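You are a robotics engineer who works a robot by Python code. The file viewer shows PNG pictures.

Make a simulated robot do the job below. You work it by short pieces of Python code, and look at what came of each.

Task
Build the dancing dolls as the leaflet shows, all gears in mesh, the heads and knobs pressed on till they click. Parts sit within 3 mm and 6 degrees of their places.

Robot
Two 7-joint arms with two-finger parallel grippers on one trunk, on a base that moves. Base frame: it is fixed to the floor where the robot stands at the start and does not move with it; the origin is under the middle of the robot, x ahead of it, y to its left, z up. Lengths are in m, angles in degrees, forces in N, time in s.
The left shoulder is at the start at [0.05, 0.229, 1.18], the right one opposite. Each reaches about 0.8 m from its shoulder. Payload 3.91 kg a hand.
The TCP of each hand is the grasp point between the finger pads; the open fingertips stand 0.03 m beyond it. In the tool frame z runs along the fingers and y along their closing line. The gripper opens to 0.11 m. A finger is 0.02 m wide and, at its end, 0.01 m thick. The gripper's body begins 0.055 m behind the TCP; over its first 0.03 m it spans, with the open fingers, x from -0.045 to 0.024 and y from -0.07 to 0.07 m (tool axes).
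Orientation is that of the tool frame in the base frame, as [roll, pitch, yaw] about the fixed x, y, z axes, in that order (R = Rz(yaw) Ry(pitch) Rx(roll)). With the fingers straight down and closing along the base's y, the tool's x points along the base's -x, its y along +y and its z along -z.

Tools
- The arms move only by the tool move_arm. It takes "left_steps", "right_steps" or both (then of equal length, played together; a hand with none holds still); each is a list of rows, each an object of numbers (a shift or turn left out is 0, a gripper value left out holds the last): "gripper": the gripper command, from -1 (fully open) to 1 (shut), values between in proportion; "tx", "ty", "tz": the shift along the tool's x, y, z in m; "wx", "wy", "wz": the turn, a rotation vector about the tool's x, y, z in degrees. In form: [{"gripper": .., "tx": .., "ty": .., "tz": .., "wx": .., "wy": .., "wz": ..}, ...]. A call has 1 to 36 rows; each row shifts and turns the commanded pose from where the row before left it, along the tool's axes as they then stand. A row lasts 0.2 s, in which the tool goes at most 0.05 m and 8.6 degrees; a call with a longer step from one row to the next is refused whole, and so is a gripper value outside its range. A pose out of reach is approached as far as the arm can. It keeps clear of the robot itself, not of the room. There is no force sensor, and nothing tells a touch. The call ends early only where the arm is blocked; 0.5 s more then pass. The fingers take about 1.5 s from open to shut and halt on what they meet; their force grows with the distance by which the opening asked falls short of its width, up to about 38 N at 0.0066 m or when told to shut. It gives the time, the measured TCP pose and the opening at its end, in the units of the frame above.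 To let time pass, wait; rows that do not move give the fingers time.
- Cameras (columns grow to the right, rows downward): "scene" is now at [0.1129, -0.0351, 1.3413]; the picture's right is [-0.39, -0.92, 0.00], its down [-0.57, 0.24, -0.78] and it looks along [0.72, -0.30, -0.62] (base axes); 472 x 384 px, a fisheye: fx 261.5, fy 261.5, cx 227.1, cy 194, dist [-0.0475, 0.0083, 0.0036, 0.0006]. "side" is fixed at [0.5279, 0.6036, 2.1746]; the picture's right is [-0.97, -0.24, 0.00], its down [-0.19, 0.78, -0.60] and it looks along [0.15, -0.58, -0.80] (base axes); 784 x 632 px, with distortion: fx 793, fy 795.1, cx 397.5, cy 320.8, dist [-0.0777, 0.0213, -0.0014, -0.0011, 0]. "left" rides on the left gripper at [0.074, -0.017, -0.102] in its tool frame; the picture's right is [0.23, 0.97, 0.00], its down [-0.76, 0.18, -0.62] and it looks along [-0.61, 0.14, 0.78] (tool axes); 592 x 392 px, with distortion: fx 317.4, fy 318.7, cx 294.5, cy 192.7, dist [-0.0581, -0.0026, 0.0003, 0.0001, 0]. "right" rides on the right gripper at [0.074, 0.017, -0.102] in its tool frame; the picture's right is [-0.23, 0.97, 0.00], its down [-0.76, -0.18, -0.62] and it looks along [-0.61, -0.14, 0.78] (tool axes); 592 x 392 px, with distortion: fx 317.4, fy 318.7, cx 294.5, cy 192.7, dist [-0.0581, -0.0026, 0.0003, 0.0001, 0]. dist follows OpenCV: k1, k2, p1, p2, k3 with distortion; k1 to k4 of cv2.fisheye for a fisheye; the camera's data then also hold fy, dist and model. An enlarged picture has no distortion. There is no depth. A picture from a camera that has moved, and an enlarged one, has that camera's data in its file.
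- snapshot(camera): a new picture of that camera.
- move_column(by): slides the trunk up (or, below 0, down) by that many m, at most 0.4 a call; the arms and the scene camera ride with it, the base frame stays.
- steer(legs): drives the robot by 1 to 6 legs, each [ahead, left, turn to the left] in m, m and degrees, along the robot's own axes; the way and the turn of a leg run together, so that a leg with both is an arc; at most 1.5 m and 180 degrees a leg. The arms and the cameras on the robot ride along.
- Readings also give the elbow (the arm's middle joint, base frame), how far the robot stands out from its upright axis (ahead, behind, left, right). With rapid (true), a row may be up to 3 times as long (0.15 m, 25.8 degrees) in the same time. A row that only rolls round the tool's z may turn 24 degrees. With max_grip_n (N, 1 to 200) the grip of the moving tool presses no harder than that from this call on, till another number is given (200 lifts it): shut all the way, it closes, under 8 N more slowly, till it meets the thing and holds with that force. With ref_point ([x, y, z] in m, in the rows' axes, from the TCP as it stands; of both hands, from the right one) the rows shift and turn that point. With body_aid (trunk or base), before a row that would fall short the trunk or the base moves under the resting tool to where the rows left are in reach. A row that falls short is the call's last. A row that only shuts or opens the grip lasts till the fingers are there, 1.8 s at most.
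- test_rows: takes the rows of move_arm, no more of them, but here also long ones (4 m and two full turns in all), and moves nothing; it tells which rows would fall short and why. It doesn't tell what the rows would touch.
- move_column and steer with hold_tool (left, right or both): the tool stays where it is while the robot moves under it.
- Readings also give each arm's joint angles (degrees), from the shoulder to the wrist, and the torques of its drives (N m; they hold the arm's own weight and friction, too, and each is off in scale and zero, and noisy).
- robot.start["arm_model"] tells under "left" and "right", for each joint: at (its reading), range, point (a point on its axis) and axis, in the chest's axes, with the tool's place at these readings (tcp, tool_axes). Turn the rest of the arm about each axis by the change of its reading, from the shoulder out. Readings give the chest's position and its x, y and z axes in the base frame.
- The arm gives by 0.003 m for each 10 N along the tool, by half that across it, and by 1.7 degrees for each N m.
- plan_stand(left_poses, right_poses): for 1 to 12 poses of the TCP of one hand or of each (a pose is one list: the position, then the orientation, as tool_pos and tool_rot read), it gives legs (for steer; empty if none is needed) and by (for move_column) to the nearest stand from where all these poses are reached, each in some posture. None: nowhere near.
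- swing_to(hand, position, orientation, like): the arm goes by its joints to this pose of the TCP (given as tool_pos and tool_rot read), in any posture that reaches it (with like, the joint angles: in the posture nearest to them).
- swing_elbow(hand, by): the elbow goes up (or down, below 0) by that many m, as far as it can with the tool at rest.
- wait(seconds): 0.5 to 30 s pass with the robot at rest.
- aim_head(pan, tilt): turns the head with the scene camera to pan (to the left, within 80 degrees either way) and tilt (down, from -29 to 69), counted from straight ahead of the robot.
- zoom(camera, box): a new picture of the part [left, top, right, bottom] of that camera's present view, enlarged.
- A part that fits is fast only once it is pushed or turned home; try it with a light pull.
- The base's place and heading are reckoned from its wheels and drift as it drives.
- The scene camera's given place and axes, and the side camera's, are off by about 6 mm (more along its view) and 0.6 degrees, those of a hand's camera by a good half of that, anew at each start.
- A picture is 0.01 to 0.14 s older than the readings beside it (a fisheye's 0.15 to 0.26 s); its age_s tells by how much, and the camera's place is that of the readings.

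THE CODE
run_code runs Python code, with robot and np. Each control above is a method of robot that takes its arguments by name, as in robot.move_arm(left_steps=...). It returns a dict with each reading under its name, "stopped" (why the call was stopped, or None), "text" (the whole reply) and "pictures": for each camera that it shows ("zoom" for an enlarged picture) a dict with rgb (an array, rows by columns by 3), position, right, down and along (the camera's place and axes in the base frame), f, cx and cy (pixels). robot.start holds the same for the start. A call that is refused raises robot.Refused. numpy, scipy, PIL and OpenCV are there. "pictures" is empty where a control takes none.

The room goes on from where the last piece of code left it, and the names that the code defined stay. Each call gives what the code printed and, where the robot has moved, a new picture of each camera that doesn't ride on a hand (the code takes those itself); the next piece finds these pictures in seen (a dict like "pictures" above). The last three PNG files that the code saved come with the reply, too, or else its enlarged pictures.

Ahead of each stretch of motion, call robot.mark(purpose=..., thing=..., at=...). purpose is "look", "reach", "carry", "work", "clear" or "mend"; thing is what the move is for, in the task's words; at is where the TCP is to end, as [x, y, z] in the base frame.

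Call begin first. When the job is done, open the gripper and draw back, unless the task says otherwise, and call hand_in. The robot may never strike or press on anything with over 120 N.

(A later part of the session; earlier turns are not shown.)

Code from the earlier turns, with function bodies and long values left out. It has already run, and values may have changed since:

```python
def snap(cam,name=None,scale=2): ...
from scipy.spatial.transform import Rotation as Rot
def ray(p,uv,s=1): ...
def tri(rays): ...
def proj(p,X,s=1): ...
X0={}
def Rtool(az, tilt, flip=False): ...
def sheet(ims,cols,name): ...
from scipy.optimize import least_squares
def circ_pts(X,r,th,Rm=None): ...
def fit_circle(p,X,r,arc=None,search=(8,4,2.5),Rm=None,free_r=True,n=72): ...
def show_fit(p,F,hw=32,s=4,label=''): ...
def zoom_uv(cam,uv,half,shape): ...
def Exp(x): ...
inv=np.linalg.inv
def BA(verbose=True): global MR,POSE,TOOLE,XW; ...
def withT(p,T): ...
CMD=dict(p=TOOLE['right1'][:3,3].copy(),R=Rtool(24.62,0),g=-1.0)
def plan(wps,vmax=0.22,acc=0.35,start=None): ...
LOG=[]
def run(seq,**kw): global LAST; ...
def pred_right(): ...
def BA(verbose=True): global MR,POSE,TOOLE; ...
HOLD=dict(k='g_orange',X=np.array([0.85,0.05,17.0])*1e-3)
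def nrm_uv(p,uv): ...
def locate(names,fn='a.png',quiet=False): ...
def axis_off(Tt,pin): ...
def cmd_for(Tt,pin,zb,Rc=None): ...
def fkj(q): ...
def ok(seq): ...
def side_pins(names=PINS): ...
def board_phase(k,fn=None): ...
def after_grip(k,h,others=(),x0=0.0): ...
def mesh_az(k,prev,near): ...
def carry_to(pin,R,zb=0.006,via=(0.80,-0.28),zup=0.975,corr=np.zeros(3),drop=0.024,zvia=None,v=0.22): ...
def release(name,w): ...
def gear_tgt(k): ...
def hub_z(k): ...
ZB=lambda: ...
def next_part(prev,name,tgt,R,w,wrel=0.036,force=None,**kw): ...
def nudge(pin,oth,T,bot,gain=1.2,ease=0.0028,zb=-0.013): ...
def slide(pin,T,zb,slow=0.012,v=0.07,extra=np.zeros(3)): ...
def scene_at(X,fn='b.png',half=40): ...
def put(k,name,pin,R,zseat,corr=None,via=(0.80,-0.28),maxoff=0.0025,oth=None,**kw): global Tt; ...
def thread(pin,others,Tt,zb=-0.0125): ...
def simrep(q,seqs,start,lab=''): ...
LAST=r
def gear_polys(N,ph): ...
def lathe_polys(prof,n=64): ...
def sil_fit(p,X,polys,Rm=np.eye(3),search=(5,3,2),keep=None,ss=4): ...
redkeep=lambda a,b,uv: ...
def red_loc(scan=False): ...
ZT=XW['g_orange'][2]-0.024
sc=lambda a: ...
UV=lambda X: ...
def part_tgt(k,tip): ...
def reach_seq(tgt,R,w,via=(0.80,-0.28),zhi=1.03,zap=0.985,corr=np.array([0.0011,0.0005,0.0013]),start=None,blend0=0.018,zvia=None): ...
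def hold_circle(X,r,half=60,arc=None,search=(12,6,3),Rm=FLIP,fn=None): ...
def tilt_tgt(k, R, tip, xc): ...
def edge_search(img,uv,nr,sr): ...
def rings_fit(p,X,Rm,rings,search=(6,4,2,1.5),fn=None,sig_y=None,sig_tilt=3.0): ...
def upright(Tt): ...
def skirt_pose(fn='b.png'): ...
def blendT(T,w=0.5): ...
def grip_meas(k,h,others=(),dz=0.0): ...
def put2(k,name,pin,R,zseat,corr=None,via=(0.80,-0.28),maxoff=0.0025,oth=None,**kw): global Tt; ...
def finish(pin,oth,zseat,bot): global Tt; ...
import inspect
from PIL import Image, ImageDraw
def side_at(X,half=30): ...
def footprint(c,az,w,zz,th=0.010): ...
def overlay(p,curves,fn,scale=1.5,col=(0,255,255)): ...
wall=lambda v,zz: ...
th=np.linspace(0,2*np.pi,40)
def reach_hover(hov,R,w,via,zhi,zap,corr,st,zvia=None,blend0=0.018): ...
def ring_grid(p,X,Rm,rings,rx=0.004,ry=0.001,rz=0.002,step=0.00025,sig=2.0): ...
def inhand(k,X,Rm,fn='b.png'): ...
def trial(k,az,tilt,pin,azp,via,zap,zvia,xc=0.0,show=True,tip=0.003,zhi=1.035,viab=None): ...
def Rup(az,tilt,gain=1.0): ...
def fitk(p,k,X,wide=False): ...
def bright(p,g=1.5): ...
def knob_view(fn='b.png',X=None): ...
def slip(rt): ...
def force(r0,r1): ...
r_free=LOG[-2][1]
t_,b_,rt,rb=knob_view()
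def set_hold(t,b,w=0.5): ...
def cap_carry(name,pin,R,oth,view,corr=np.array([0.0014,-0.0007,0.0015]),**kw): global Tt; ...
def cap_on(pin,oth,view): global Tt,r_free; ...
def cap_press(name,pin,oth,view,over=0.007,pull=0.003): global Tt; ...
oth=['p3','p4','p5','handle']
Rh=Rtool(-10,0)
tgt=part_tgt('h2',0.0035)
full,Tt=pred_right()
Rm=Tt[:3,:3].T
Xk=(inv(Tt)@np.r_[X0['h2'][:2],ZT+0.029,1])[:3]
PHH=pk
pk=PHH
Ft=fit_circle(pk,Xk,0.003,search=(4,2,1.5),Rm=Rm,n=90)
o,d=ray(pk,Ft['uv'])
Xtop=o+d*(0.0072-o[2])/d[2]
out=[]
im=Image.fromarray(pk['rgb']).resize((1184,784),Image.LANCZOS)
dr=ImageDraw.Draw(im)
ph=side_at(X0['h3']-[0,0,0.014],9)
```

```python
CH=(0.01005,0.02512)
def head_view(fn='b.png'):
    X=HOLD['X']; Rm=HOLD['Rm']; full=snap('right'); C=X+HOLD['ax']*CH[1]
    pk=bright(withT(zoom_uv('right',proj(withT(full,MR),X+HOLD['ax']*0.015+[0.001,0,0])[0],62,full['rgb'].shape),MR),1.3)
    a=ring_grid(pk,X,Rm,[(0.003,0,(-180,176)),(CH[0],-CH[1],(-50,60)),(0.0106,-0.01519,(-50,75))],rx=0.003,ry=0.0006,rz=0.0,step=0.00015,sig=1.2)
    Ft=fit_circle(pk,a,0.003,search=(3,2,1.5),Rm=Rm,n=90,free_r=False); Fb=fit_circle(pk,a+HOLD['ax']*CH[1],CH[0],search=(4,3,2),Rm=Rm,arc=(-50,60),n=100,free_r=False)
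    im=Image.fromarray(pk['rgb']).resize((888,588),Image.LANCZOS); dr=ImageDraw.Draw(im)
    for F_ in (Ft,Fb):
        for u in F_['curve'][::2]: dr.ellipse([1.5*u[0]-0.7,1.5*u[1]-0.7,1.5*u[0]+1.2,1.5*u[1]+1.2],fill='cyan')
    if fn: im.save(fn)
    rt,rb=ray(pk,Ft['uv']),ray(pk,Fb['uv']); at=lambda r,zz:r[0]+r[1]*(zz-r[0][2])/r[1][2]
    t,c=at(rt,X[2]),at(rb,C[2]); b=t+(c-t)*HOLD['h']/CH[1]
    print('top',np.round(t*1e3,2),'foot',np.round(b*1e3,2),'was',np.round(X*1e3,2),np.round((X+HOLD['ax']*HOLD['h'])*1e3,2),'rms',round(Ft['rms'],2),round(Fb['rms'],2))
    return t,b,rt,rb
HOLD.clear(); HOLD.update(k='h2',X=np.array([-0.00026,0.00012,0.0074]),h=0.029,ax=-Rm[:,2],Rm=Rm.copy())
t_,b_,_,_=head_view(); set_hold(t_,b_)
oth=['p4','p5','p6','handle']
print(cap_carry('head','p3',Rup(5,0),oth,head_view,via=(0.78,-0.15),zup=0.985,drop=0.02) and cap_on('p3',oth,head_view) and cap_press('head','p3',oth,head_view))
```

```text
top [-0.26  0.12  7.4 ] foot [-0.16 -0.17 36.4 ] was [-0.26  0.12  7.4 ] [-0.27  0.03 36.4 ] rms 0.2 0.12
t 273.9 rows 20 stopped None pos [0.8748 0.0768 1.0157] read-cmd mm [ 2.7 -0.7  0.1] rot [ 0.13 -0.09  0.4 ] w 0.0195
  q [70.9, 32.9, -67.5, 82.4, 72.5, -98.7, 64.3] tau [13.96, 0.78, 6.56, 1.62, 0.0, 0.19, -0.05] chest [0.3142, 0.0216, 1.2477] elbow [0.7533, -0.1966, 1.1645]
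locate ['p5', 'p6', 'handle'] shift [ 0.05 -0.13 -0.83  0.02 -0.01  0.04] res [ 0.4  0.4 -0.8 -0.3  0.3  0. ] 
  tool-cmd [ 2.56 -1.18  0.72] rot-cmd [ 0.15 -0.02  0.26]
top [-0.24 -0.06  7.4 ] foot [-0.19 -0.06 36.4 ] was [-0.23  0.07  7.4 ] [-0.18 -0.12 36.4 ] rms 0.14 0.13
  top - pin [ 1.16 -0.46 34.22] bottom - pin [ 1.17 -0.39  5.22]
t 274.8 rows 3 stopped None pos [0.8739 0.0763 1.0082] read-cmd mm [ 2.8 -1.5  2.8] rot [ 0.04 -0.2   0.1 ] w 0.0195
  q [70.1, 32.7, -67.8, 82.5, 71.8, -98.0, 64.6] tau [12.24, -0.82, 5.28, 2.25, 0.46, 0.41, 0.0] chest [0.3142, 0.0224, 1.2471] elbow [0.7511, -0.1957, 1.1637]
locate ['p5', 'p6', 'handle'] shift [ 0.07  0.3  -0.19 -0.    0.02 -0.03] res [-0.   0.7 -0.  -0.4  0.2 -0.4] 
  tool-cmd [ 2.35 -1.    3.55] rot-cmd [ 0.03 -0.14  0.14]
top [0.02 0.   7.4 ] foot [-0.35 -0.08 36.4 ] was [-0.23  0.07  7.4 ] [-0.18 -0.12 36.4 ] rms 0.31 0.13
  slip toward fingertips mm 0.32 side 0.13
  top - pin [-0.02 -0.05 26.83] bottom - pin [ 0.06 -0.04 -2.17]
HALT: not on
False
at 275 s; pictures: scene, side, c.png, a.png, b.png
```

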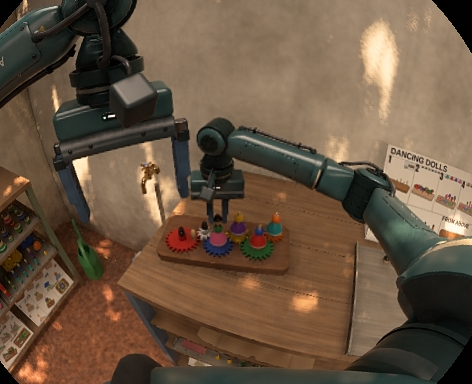

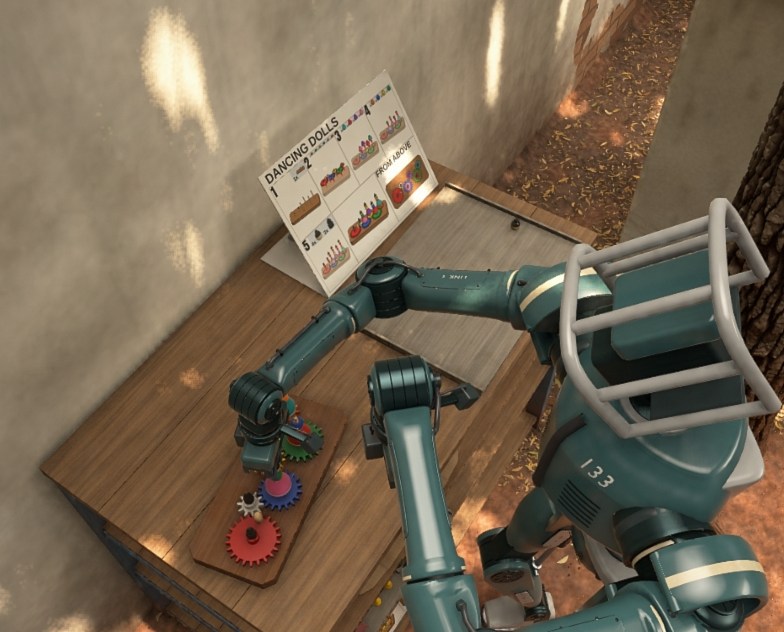

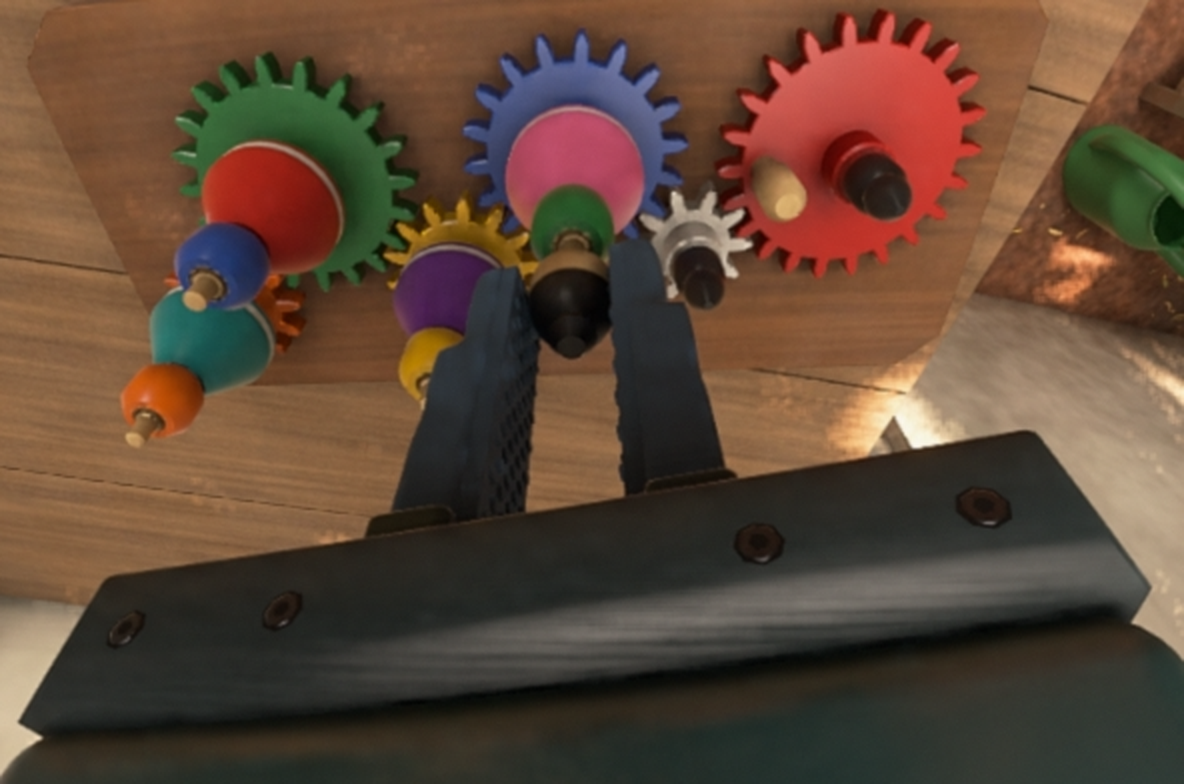

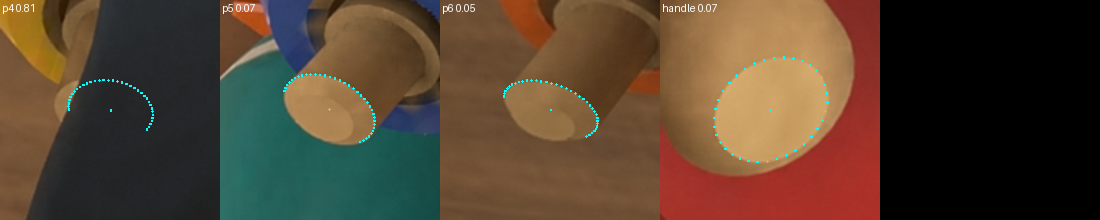

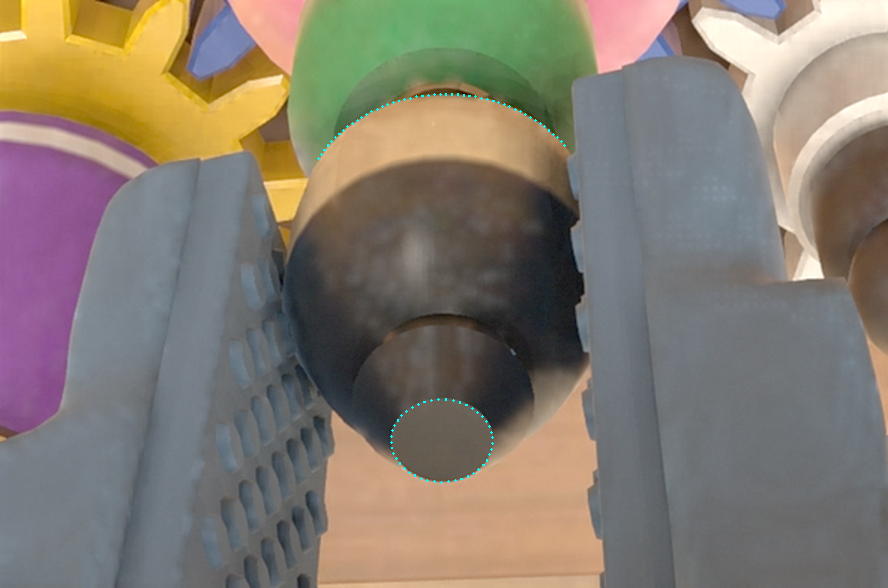

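```python
force(LOG[-2][1],LAST)
run(plan([dict(p=CMD['p']+[0.0006,0.0001,-0.0015],v=0.02)])); r_free=LAST
Tt=locate(oth); t,b_,rt,rb=head_view(); s=slip(rt); top,bot=axis_off(Tt,'p3'); scene_at(XW['p3']+[0,0,0.005],'c.png',20)
```

```text
Traceback (most recent call last):
  File "code116", line 1, in <module>
    force(LOG[-2][1],LAST)
    ~~~~~^^^^^^^^^^^^^^^^^
  File "code109", line 2, in force
    J=fkj(np.array(r1['right_joint angles'],float))[2]; dt=np.array(r1['right_joint torques'])-np.array(r0['right_joint torques'])
      ~~~^^^^^^^^^^^^^^^^^^^^^^^^^^^^^^^^^^^^^^^^^^
  File "code34", line 6, in fkj
    R=RBm.copy(); t=CH.copy(); ax=[];pt=[]
                    ^^^^^^^
AttributeError: 'tuple' object has no attribute 'copy'
at 275 s; pictures: none, as the robot has not moved
```

```python
CHIN=CH; CH=np.array([0.3135,0.0215,1.2455])
exec(inspect.getsource(head_view).replace('CH[','CHIN['))
print(fkj(np.array(LAST['right_joint angles'],float))[0],LAST['right_tool_pos'])
force(LOG[-2][1],LAST)
run(plan([dict(p=CMD['p']+[0.0006,0.0001,-0.0015],v=0.02)])); r_free=LAST
Tt=locate(oth); t,b_,rt,rb=head_view(); s=slip(rt); top,bot=axis_off(Tt,'p3'); scene_at(XW['p3']+[0,0,0.005],'c.png',20)
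```

```text
[0.8727 0.0772 1.008 ] [0.8739, 0.0763, 1.0082]
  force on hand about [ 2.4 -2.1  3.2]
t 275.2 rows 1 stopped None pos [0.8729 0.0761 1.0084] read-cmd mm [ 1.2 -1.8  4.5] rot [-0.07 -0.11  0.1 ] w 0.0195
  q [70.0, 32.7, -67.8, 82.3, 71.7, -97.9, 64.4] tau [11.94, -1.18, 5.07, 0.77, 0.24, 0.61, -0.07] chest [0.3139, 0.0223, 1.2471] elbow [0.7511, -0.1957, 1.1637]
locate ['p5', 'p6', 'handle'] shift [-0.72  0.6   0.48 -0.05 -0.03  0.06] res [ 0.5 -0.1 -0.3 -0.4  0.   0.5] 
  tool-cmd [ 1.79 -1.07  4.32] rot-cmd [-0.02 -0.12  0.08]
top [ 0.03 -0.    7.4 ] foot [-0.35 -0.08 36.4 ] was [-0.23  0.07  7.4 ] [-0.18 -0.12 36.4 ] rms 0.32 0.15
  slip toward fingertips mm 0.32 side 0.13
  top - pin [ 0.03 -0.03 26.1 ] bottom - pin [ 0.09 -0.04 -2.9 ]
at 275 s; pictures: scene, side, a.png, b.png, c.png
```

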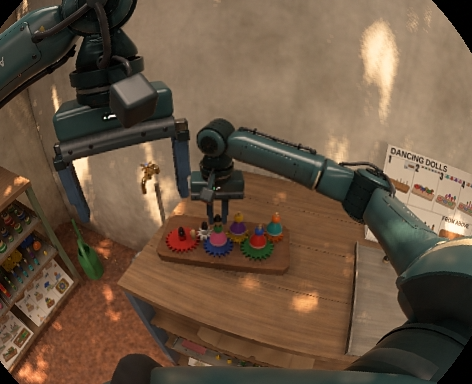

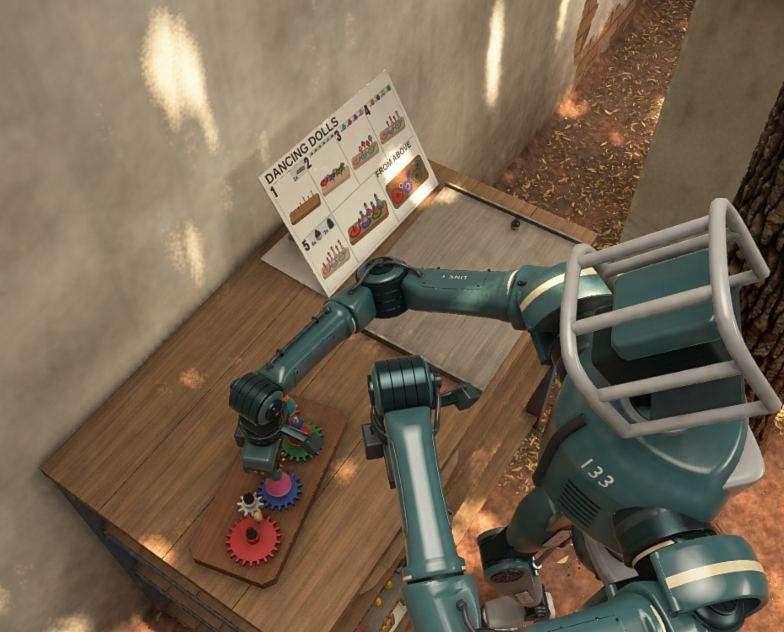

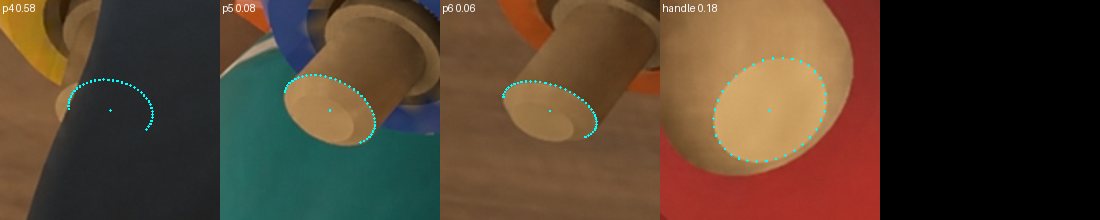

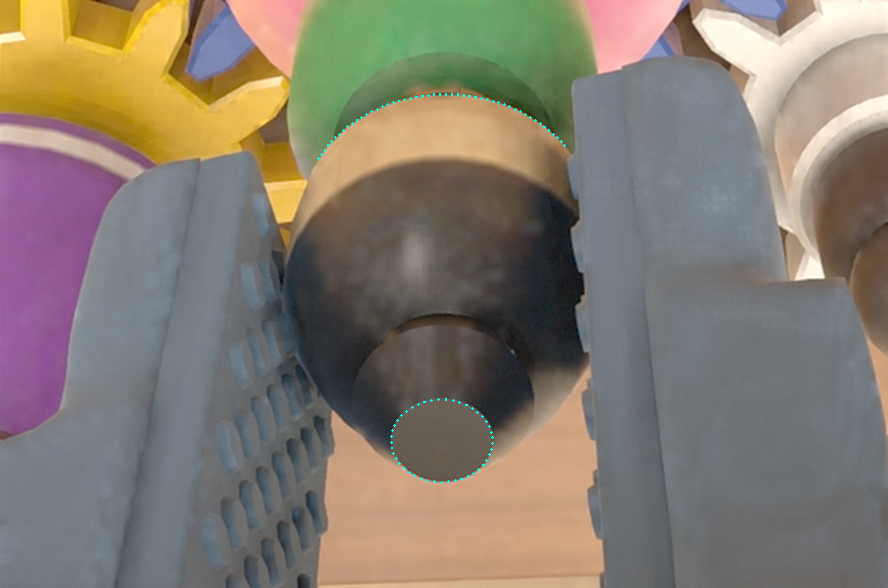

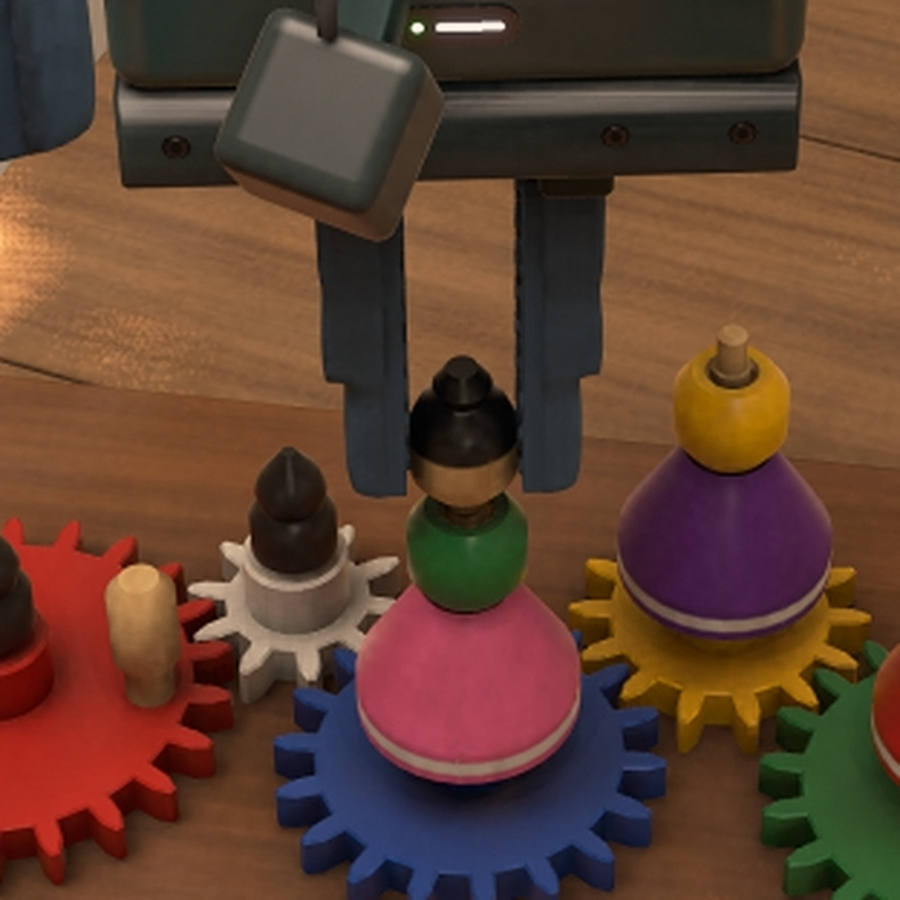

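```python
def cap_press(name,pin,oth,view,defl=0.0092,pull=-0.0018,dxy=(0,0)):
    """press with the arm sprung by defl beyond the seat, then pull with it sprung by pull"""
    global Tt
    _,bot0=axis_off(Tt,pin); zseat=Tt[2,3]-(0.0079+bot0[2])
    robot.mark(purpose='work',thing=name,at=[float(Tt[0,3]),float(Tt[1,3]),float(zseat)])
    run(plan([dict(p=np.r_[CMD['p'][:2]+dxy,zseat-defl],v=0.018)])); force(r_free,LAST)
    Tt=locate(oth); t,b_,rt,rb=view(); s1=slip(rb2(rb)); top,bot=axis_off(Tt,pin); z1=bot[2]-s1; print('  pressed: foot at',round(z1*1e3,2))
    if z1>-0.0071: print('HALT: not home'); scene_at(XW[pin]+[0,0,0.005],'c.png',20); return False
    run(plan([dict(p=np.r_[CMD['p'][:2],Tt[2,3]-pull],v=0.025)])); force(r_free,LAST)
    Tt=locate(oth); t,b_,rt,rb=view(); s2=slip(rb2(rb)); top,bot=axis_off(Tt,pin); z2=bot[2]-s2; print('  pulled: foot at',round(z2*1e3,2))
    scene_at(XW[pin]+[0,0,0.005],'c.png',20); return z2-z1<0.0006
set_hold(t,b_,1.0)
def rb2(rb): return rb
def slip(r,_old=[slip]):
    # axial slip from the ray to the chin ring
    C=HOLD['X']+HOLD['ax']*CHIN[1]; X,res=tri([(C,HOLD['ax']),r]); s=(X-C)@HOLD['ax']; print('  slip toward fingertips mm',round(s*1e3,2),'side',round(res[0]*2e3,2)); return s
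print(cap_press('head','p3',oth,head_view,dxy=(0.0001,-0.0002)))
```

```text
top - pin [-0.22 -0.12 26.1 ] bottom - pin [ 0.25  0.01 -2.9 ]
t 276.4 rows 4 stopped None pos [0.873  0.0768 1.0019] read-cmd mm [ 1.2 -0.9  7.9] rot [ 0.25 -0.28  0.2 ] w 0.0196
  q [69.3, 32.7, -67.9, 82.1, 71.3, -97.0, 64.1] tau [7.13, -0.65, 2.62, 0.37, 0.18, 0.55, -0.07] chest [0.3124, 0.0213, 1.2473] elbow [0.7501, -0.1968, 1.1587]
  force on hand about [1.2 1.1 8.6]
locate ['p5', 'p6', 'handle'] shift [-0.48 -0.22 -0.16  0.01 -0.01  0.01] res [ 0.4  0.4 -0.4 -0.2 -0.1  0. ] 
  tool-cmd [ 1.73 -1.03  8.03] rot-cmd [ 0.3  -0.25  0.2 ]
top [-0.35  0.04  7.4 ] foot [-0.52 -0.16 36.4 ] was [ 0.03 -0.    7.4 ] [-0.35 -0.08 36.4 ] rms 0.2 0.13
  slip toward fingertips mm -0.36 side 0.01
  top - pin [-0.17 -0.24 19.93] bottom - pin [ 0.37  0.06 -9.07]
  pressed: foot at -8.71
t 277.3 rows 3 stopped None pos [0.873  0.0768 1.002 ] read-cmd mm [ 1.2 -0.9 -1.8] rot [0.01 0.2  0.2 ] w 0.0195
  q [69.4, 32.8, -67.7, 82.5, 71.4, -97.5, 64.4] tau [16.68, 0.52, 8.02, 2.56, 0.44, -0.18, -0.04] chest [0.3143, 0.0219, 1.2455] elbow [0.7501, -0.1968, 1.1587]
  force on hand about [  3.9   5.6 -13.1]
locate ['p5', 'p6', 'handle'] shift [-0.32 -0.68 -0.25  0.02 -0.01  0.04] res [ 0.3  0.1 -0.4 -0.2 -0.2  0.2] 
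  tool-cmd [ 2.   -0.85 -1.99] rot-cmd [0.02 0.13 0.16]
top [-0.68  0.01  7.4 ] foot [-0.64 -0.22 36.4 ] was [ 0.03 -0.    7.4 ] [-0.35 -0.08 36.4 ] rms 0.2 0.14
  slip toward fingertips mm -0.64 side 0.02
  top - pin [ 0.05 -0.09 19.74] bottom - pin [ 0.4   0.07 -9.26]
  pulled: foot at -8.63
True
at 277 s; pictures: scene, side, a.png, b.png, c.png
```

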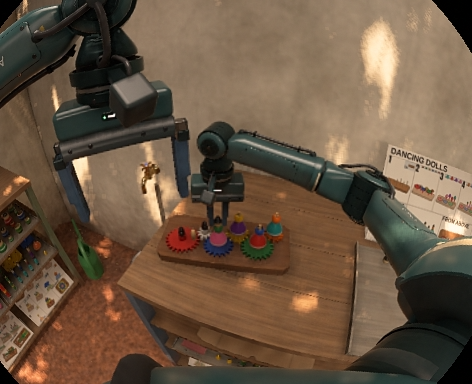

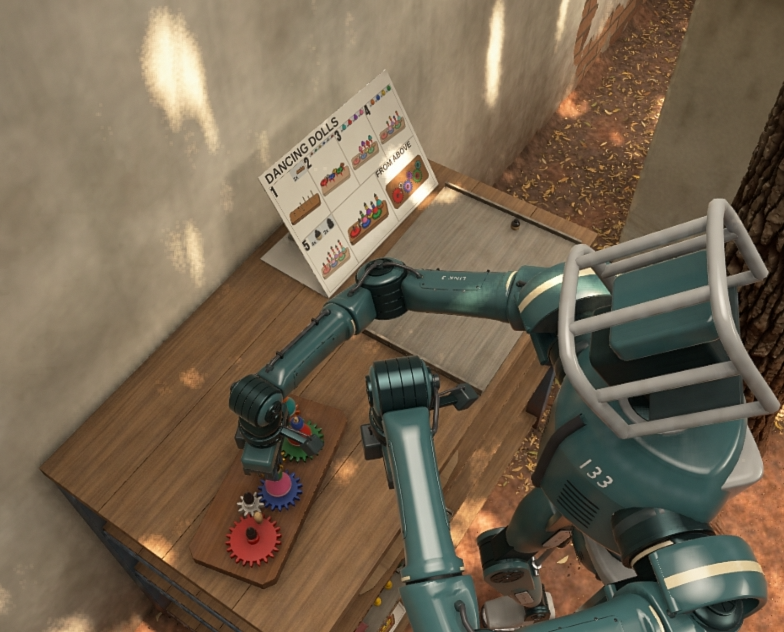

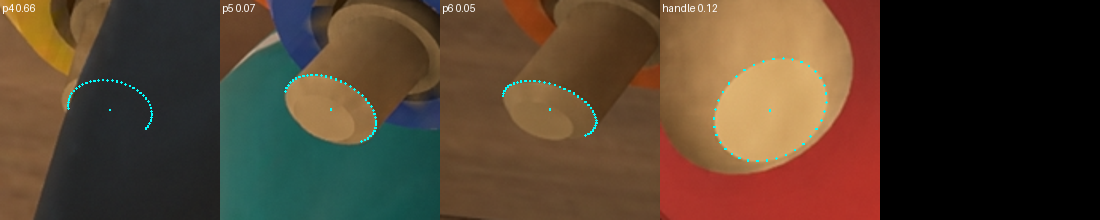

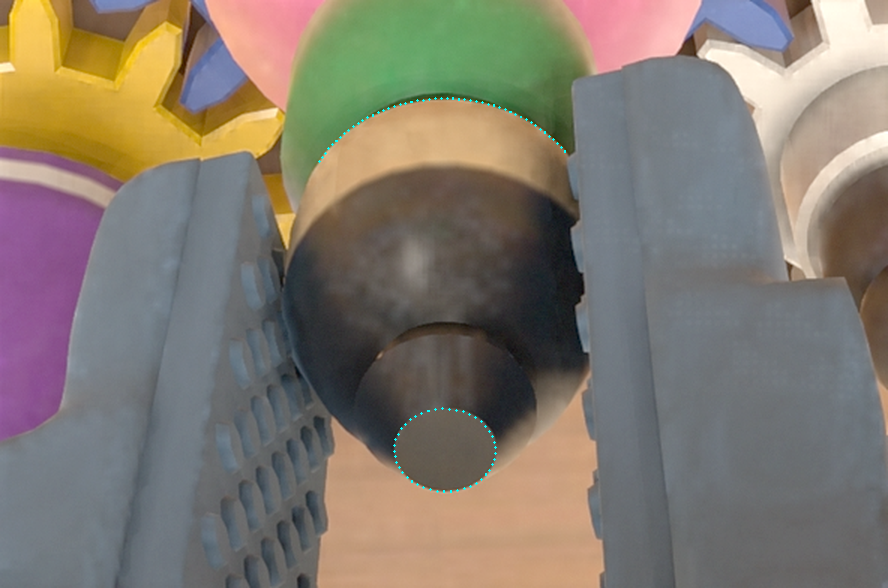

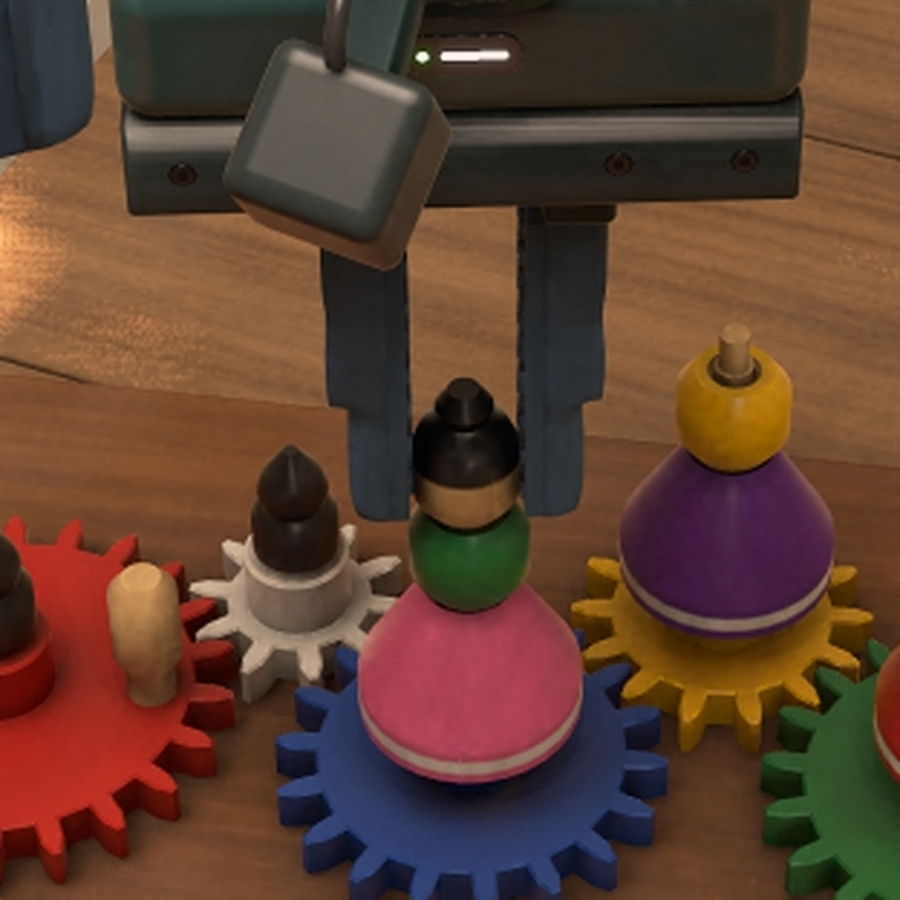

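```python
run(plan([dict(p=CMD['p']+[0,0,0.002],v=0.02)])); force(r_free,LAST)
Tt=locate(oth); t,b_,rt,rb=head_view(); s2=slip(rb); top,bot=axis_off(Tt,'p3'); print('foot at',(bot[2]-s2)*1e3)
print('top world',np.round(((Tt@np.r_[t,1])[:3]-XW['p3'])*1e3,2),'foot world',np.round(((Tt@np.r_[b_,1])[:3]-XW['p3'])*1e3,2))
scene_at(XW['p3']+[0,0,0.005],'c.png',20)
```

```text
t 277.9 rows 1 stopped None pos [0.8723 0.0755 1.0051] read-cmd mm [ 0.5 -2.2 -0.7] rot [0.11 0.21 0.2 ] w 0.0195
  q [69.6, 32.8, -67.6, 82.4, 71.6, -97.8, 64.3] tau [18.51, 0.56, 8.54, 2.08, -0.01, -0.05, -0.02] chest [0.3146, 0.0223, 1.2453] elbow [0.7521, -0.197, 1.1604]
  force on hand about [  1.2   4.6 -14.8]
locate ['p5', 'handle'] shift [-1.08  0.58  1.25 -0.04 -0.03  0.03] res [ 0.7 -0.5 -0.4  0.5] 
  tool-cmd [ 1.93 -0.95 -1.42] rot-cmd [0.11 0.15 0.16]
top [-0.68  0.01  7.4 ] foot [-0.64 -0.2  36.4 ] was [ 0.03 -0.    7.4 ] [-0.35 -0.08 36.4 ] rms 0.22 0.14
  slip toward fingertips mm -0.63 side 0.01
  top - pin [-0.02 -0.18 22.3 ] bottom - pin [ 0.31  0.02 -6.7 ]
foot at -6.064238445358287
top world [ 0.68 -0.11 22.3 ] foot world [ 0.62 -0.07 -6.7 ]
at 278 s; pictures: scene, side, a.png, b.png, c.png
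```

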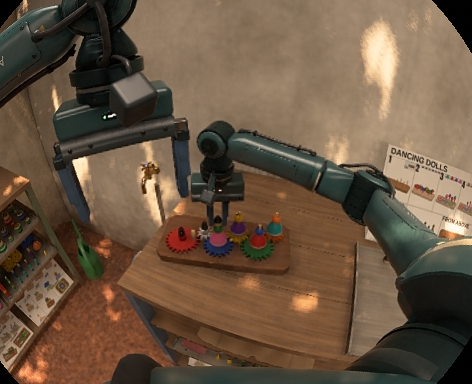

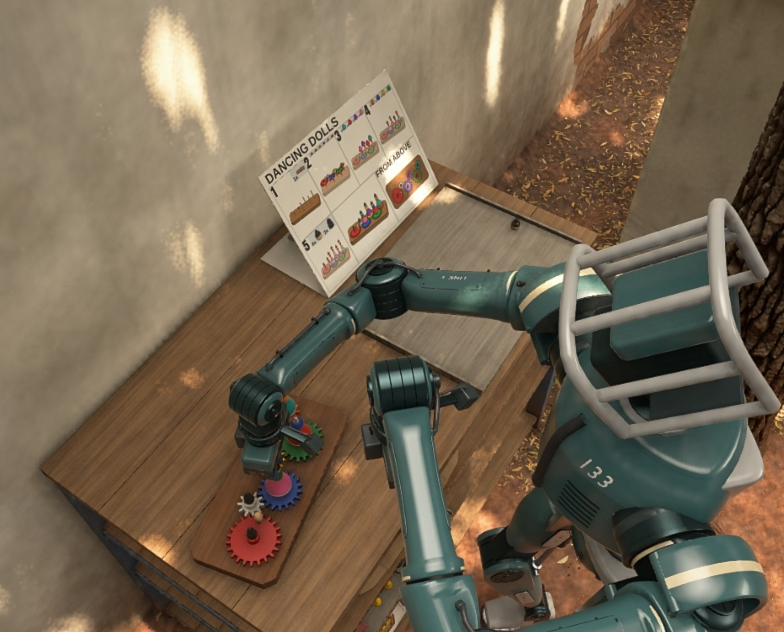

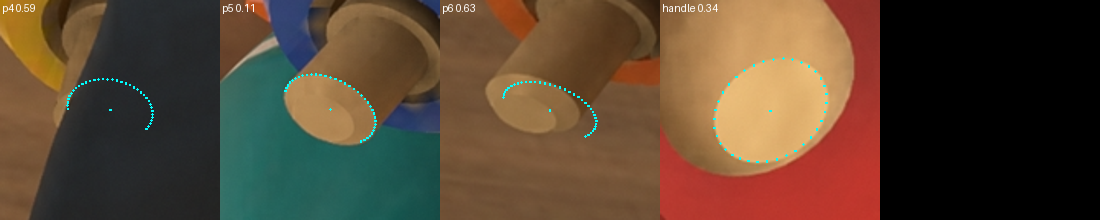

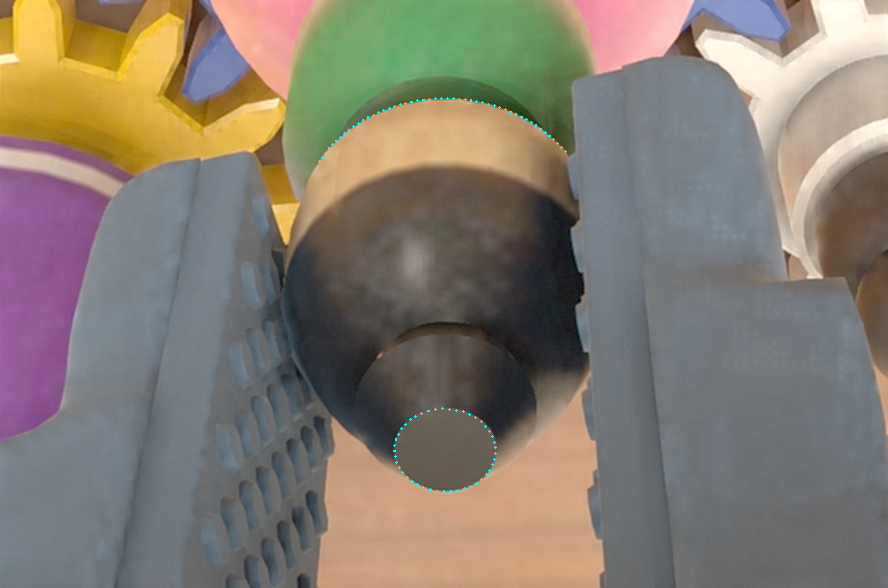

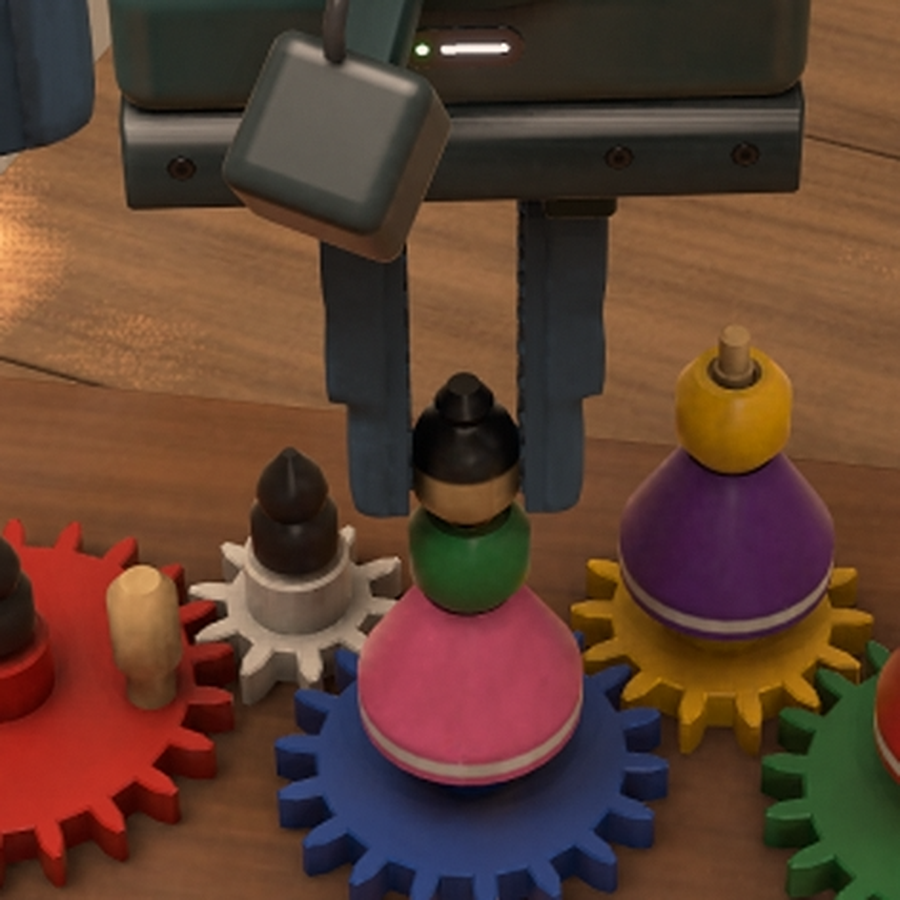

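```python
robot.mark(purpose='work',thing='head',at=[float(Tt[0,3]),float(Tt[1,3]),float(Tt[2,3]+0.012)])
run(plan([dict(p=CMD['p']+[0.0004,0,0.0105],v=0.03)])); r_up=LAST
Tt=locate(oth); t,b_,rt,rb=head_view(); s2=slip(rb); top,bot=axis_off(Tt,'p3')
pk=bright(withT(zoom_uv('right',proj(withT(snap('right'),MR),t)[0],30,(392,592,3)),MR),1.3); Ft=fit_circle(pk,t,0.003,search=(3,2,1.5),Rm=HOLD['Rm'],n=120); o,d=ray(pk,Ft['uv']); print('by size',np.round((o+d*np.linalg.norm(Ft['X']-o)*0.003/Ft['r'])*1e3,2),Ft['rms'])
scene_at(XW['p3']+[0,0,0.005],'c.png',20)
```

```text
t 279.0 rows 3 stopped None pos [0.8724 0.0763 1.0172] read-cmd mm [ 0.2 -1.4  0.9] rot [0.12 0.11 0.2 ] w 0.0195
  q [70.6, 32.7, -67.0, 82.7, 72.3, -99.1, 64.6] tau [14.63, 0.2, 6.31, 1.3, 0.03, 0.09, -0.04] chest [0.3141, 0.0222, 1.2453] elbow [0.7523, -0.1954, 1.1664]
locate ['p5', 'p6'] shift [-1.11  0.55  0.08 -0.01 -0.02  0.02] res [ 1.2  0.8 -0.9 -0.6] 
  tool-cmd [ 1.04 -0.38  1.68] rot-cmd [0.16 0.04 0.18]
top [-0.68  0.01  7.4 ] foot [-0.67 -0.23 36.4 ] was [ 0.03 -0.    7.4 ] [-0.35 -0.08 36.4 ] rms 0.21 0.18
  slip toward fingertips mm -0.67 side 0.03
  top - pin [-0.5   0.39 35.9 ] bottom - pin [-0.11  0.62  6.9 ]
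by size [0.16 0.27 6.17] 0.18484405958901853
at 279 s; pictures: scene, side, a.png, b.png, c.png
```

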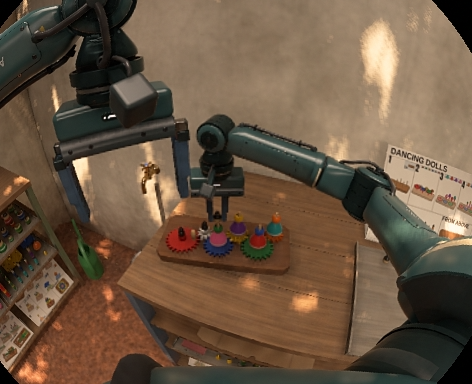

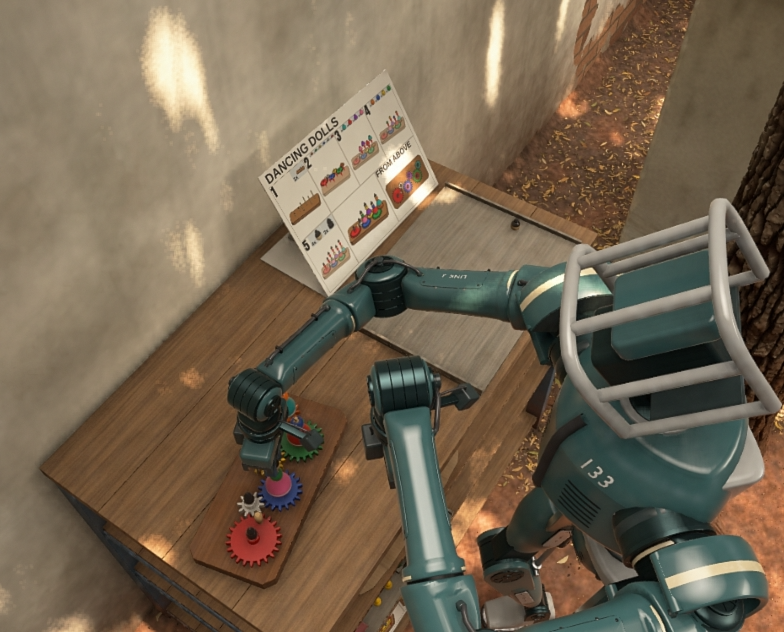

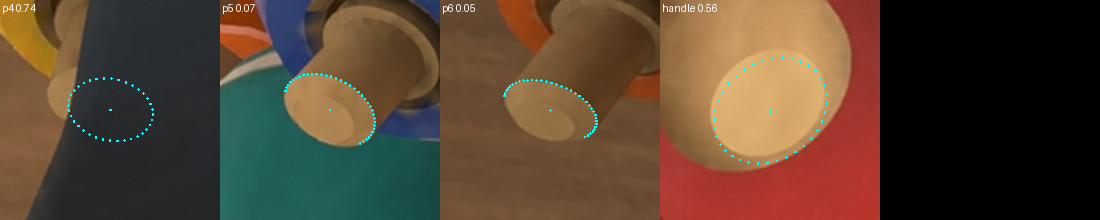

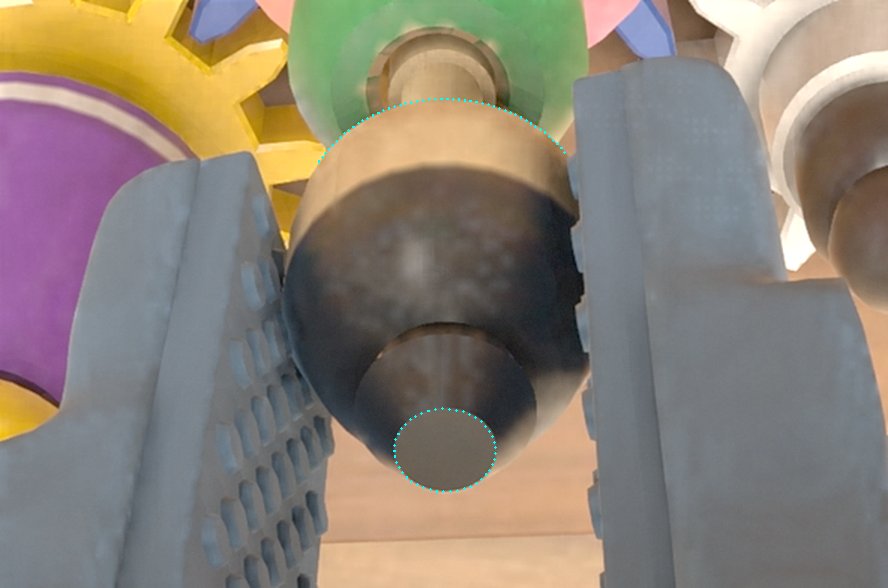

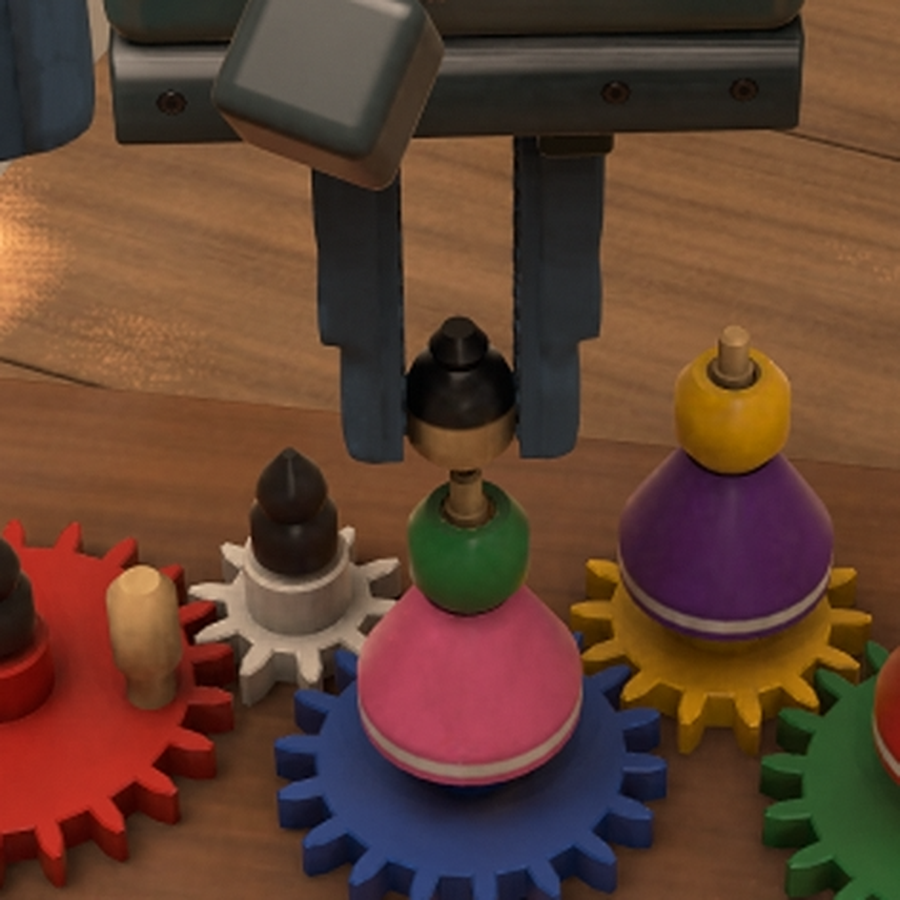

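```python
def locate(names,fn='a.png',quiet=False):
    """tool pose from the hand camera's view of known points; two passes"""
    full,T0=pred_right(); T=T0; zo={}
    for it in range(3):
        Tc=T@MR; fl=withT(full,Tc); obs=[];ims=[];used=[]
        for k in names:
            uv=proj(fl,XW[k])[0]
            if not(12<uv[0]<580 and 10<uv[1]<215-0.16*(uv[0]-510)): continue
            if k not in zo: zo[k]=zoom_uv('right',uv,60,full['rgb'].shape)
            p=zo[k]; q_=withT(p,Tc)
            F=fitk(q_,k,XW[k],it==0); F=fitk(q_,k,F['X']); mm=p['f']/((XW[k]-q_['position'])@q_['along'])*1e-3
            hw=int(8*mm); ims.append(show_fit(p,F,hw,110/hw,f"{k} {F['rms']:.2f}"))
            if F['rms']<0.35: obs.append((XW[k],nrm_uv(p,F['uv']),0.5/p['f'])); used.append(k)
        def f(x):
            Ti=inv(T0@Exp(x)@MR); R_=[x/np.array([0.55]*3+[0.06]*3)]
            for X,ob,sg in obs:
                c=Ti@np.r_[X,1]; R_.append((c[:2]/c[2]-ob)/np.hypot(sg,0.00006/c[2]))
            return np.concatenate(R_)
        s=least_squares(f,np.zeros(6)); T=T0@Exp(s.x)
    if fn and ims: sheet(ims,5,fn)
    if not quiet: print('locate',used,'shift',np.round(s.x,2),'res',np.round(s.fun[6:],1),'\n  tool-cmd',np.round((T[:3,3]-CMD['p'])*1e3,2),'rot-cmd',np.round(Rot.from_matrix(T[:3,:3]@CMD['R'].as_matrix().T).as_rotvec(degrees=True),2))
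    return T
oth=['p5','p6','handle']
HOLD['X']=np.array([0.00016,0.0002,0.0062]); t,b_,rt,rb=head_view(); set_hold(t,b_,0.7)
Tt=locate(oth); axis_off(Tt,'p3')
a=cmd_for(Tt,'p3',0.0025); b=cmd_for(Tt,'p3',-0.0045); print(a-CMD['p'])
run(plan([dict(p=a,v=0.025,blend=0.001),dict(p=b,v=0.025)])); r_free=LAST; force(r_up,LAST)
Tt=locate(oth); t,b_,rt,rb=head_view(); s=slip(rb); top,bot=axis_off(Tt,'p3')
```

```text
top [0.18 0.25 6.2 ] foot [-0.14 -0.07 35.2 ] was [0.16 0.2  6.2 ] [-0.22  0.12 35.2 ] rms 0.12 0.17
locate ['p5', 'p6', 'handle'] shift [-1.39  0.34  0.22 -0.03 -0.05  0.1 ] res [ 0.8 -0.1 -0.7 -0.4 -0.   0.7] 
  tool-cmd [ 1.33 -0.57  1.54] rot-cmd [0.19 0.02 0.11]
  top - pin [-0.39  0.4  36.96] bottom - pin [-0.01  0.48  7.97]
[ 0.     -0.0005 -0.0055]
t 279.9 rows 3 stopped None pos [0.8729 0.0761 1.0075] read-cmd mm [ 0.7 -1.1  3.7] rot [ 0.33 -0.07  0.3 ] w 0.0195
  q [69.5, 32.9, -67.2, 82.6, 71.5, -97.8, 64.2] tau [11.09, 1.32, 4.62, 1.0, 0.0, -0.07, -0.05] chest [0.3139, 0.0216, 1.2462] elbow [0.7534, -0.1959, 1.1608]
  force on hand about [1.2 2.3 5.7]
locate ['p5', 'p6', 'handle'] shift [-0.99 -0.11 -0.2  -0.01 -0.04  0.12] res [ 1.   0.1 -1.2 -0.5  0.   0.6] 
  tool-cmd [ 1.29 -0.73  3.66] rot-cmd [ 0.35 -0.1   0.19]
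top [0.22 0.24 6.2 ] foot [-0.14 -0.07 35.2 ] was [0.19 0.21 6.2 ] [-0.14 -0.03 35.2 ] rms 0.08 0.14
  slip toward fingertips mm 0.0 side 0.03
  top - pin [-0.41 -0.23 26.62] bottom - pin [ 0.03 -0.07 -2.37]
at 280 s; pictures: scene, side, a.png, b.png
```

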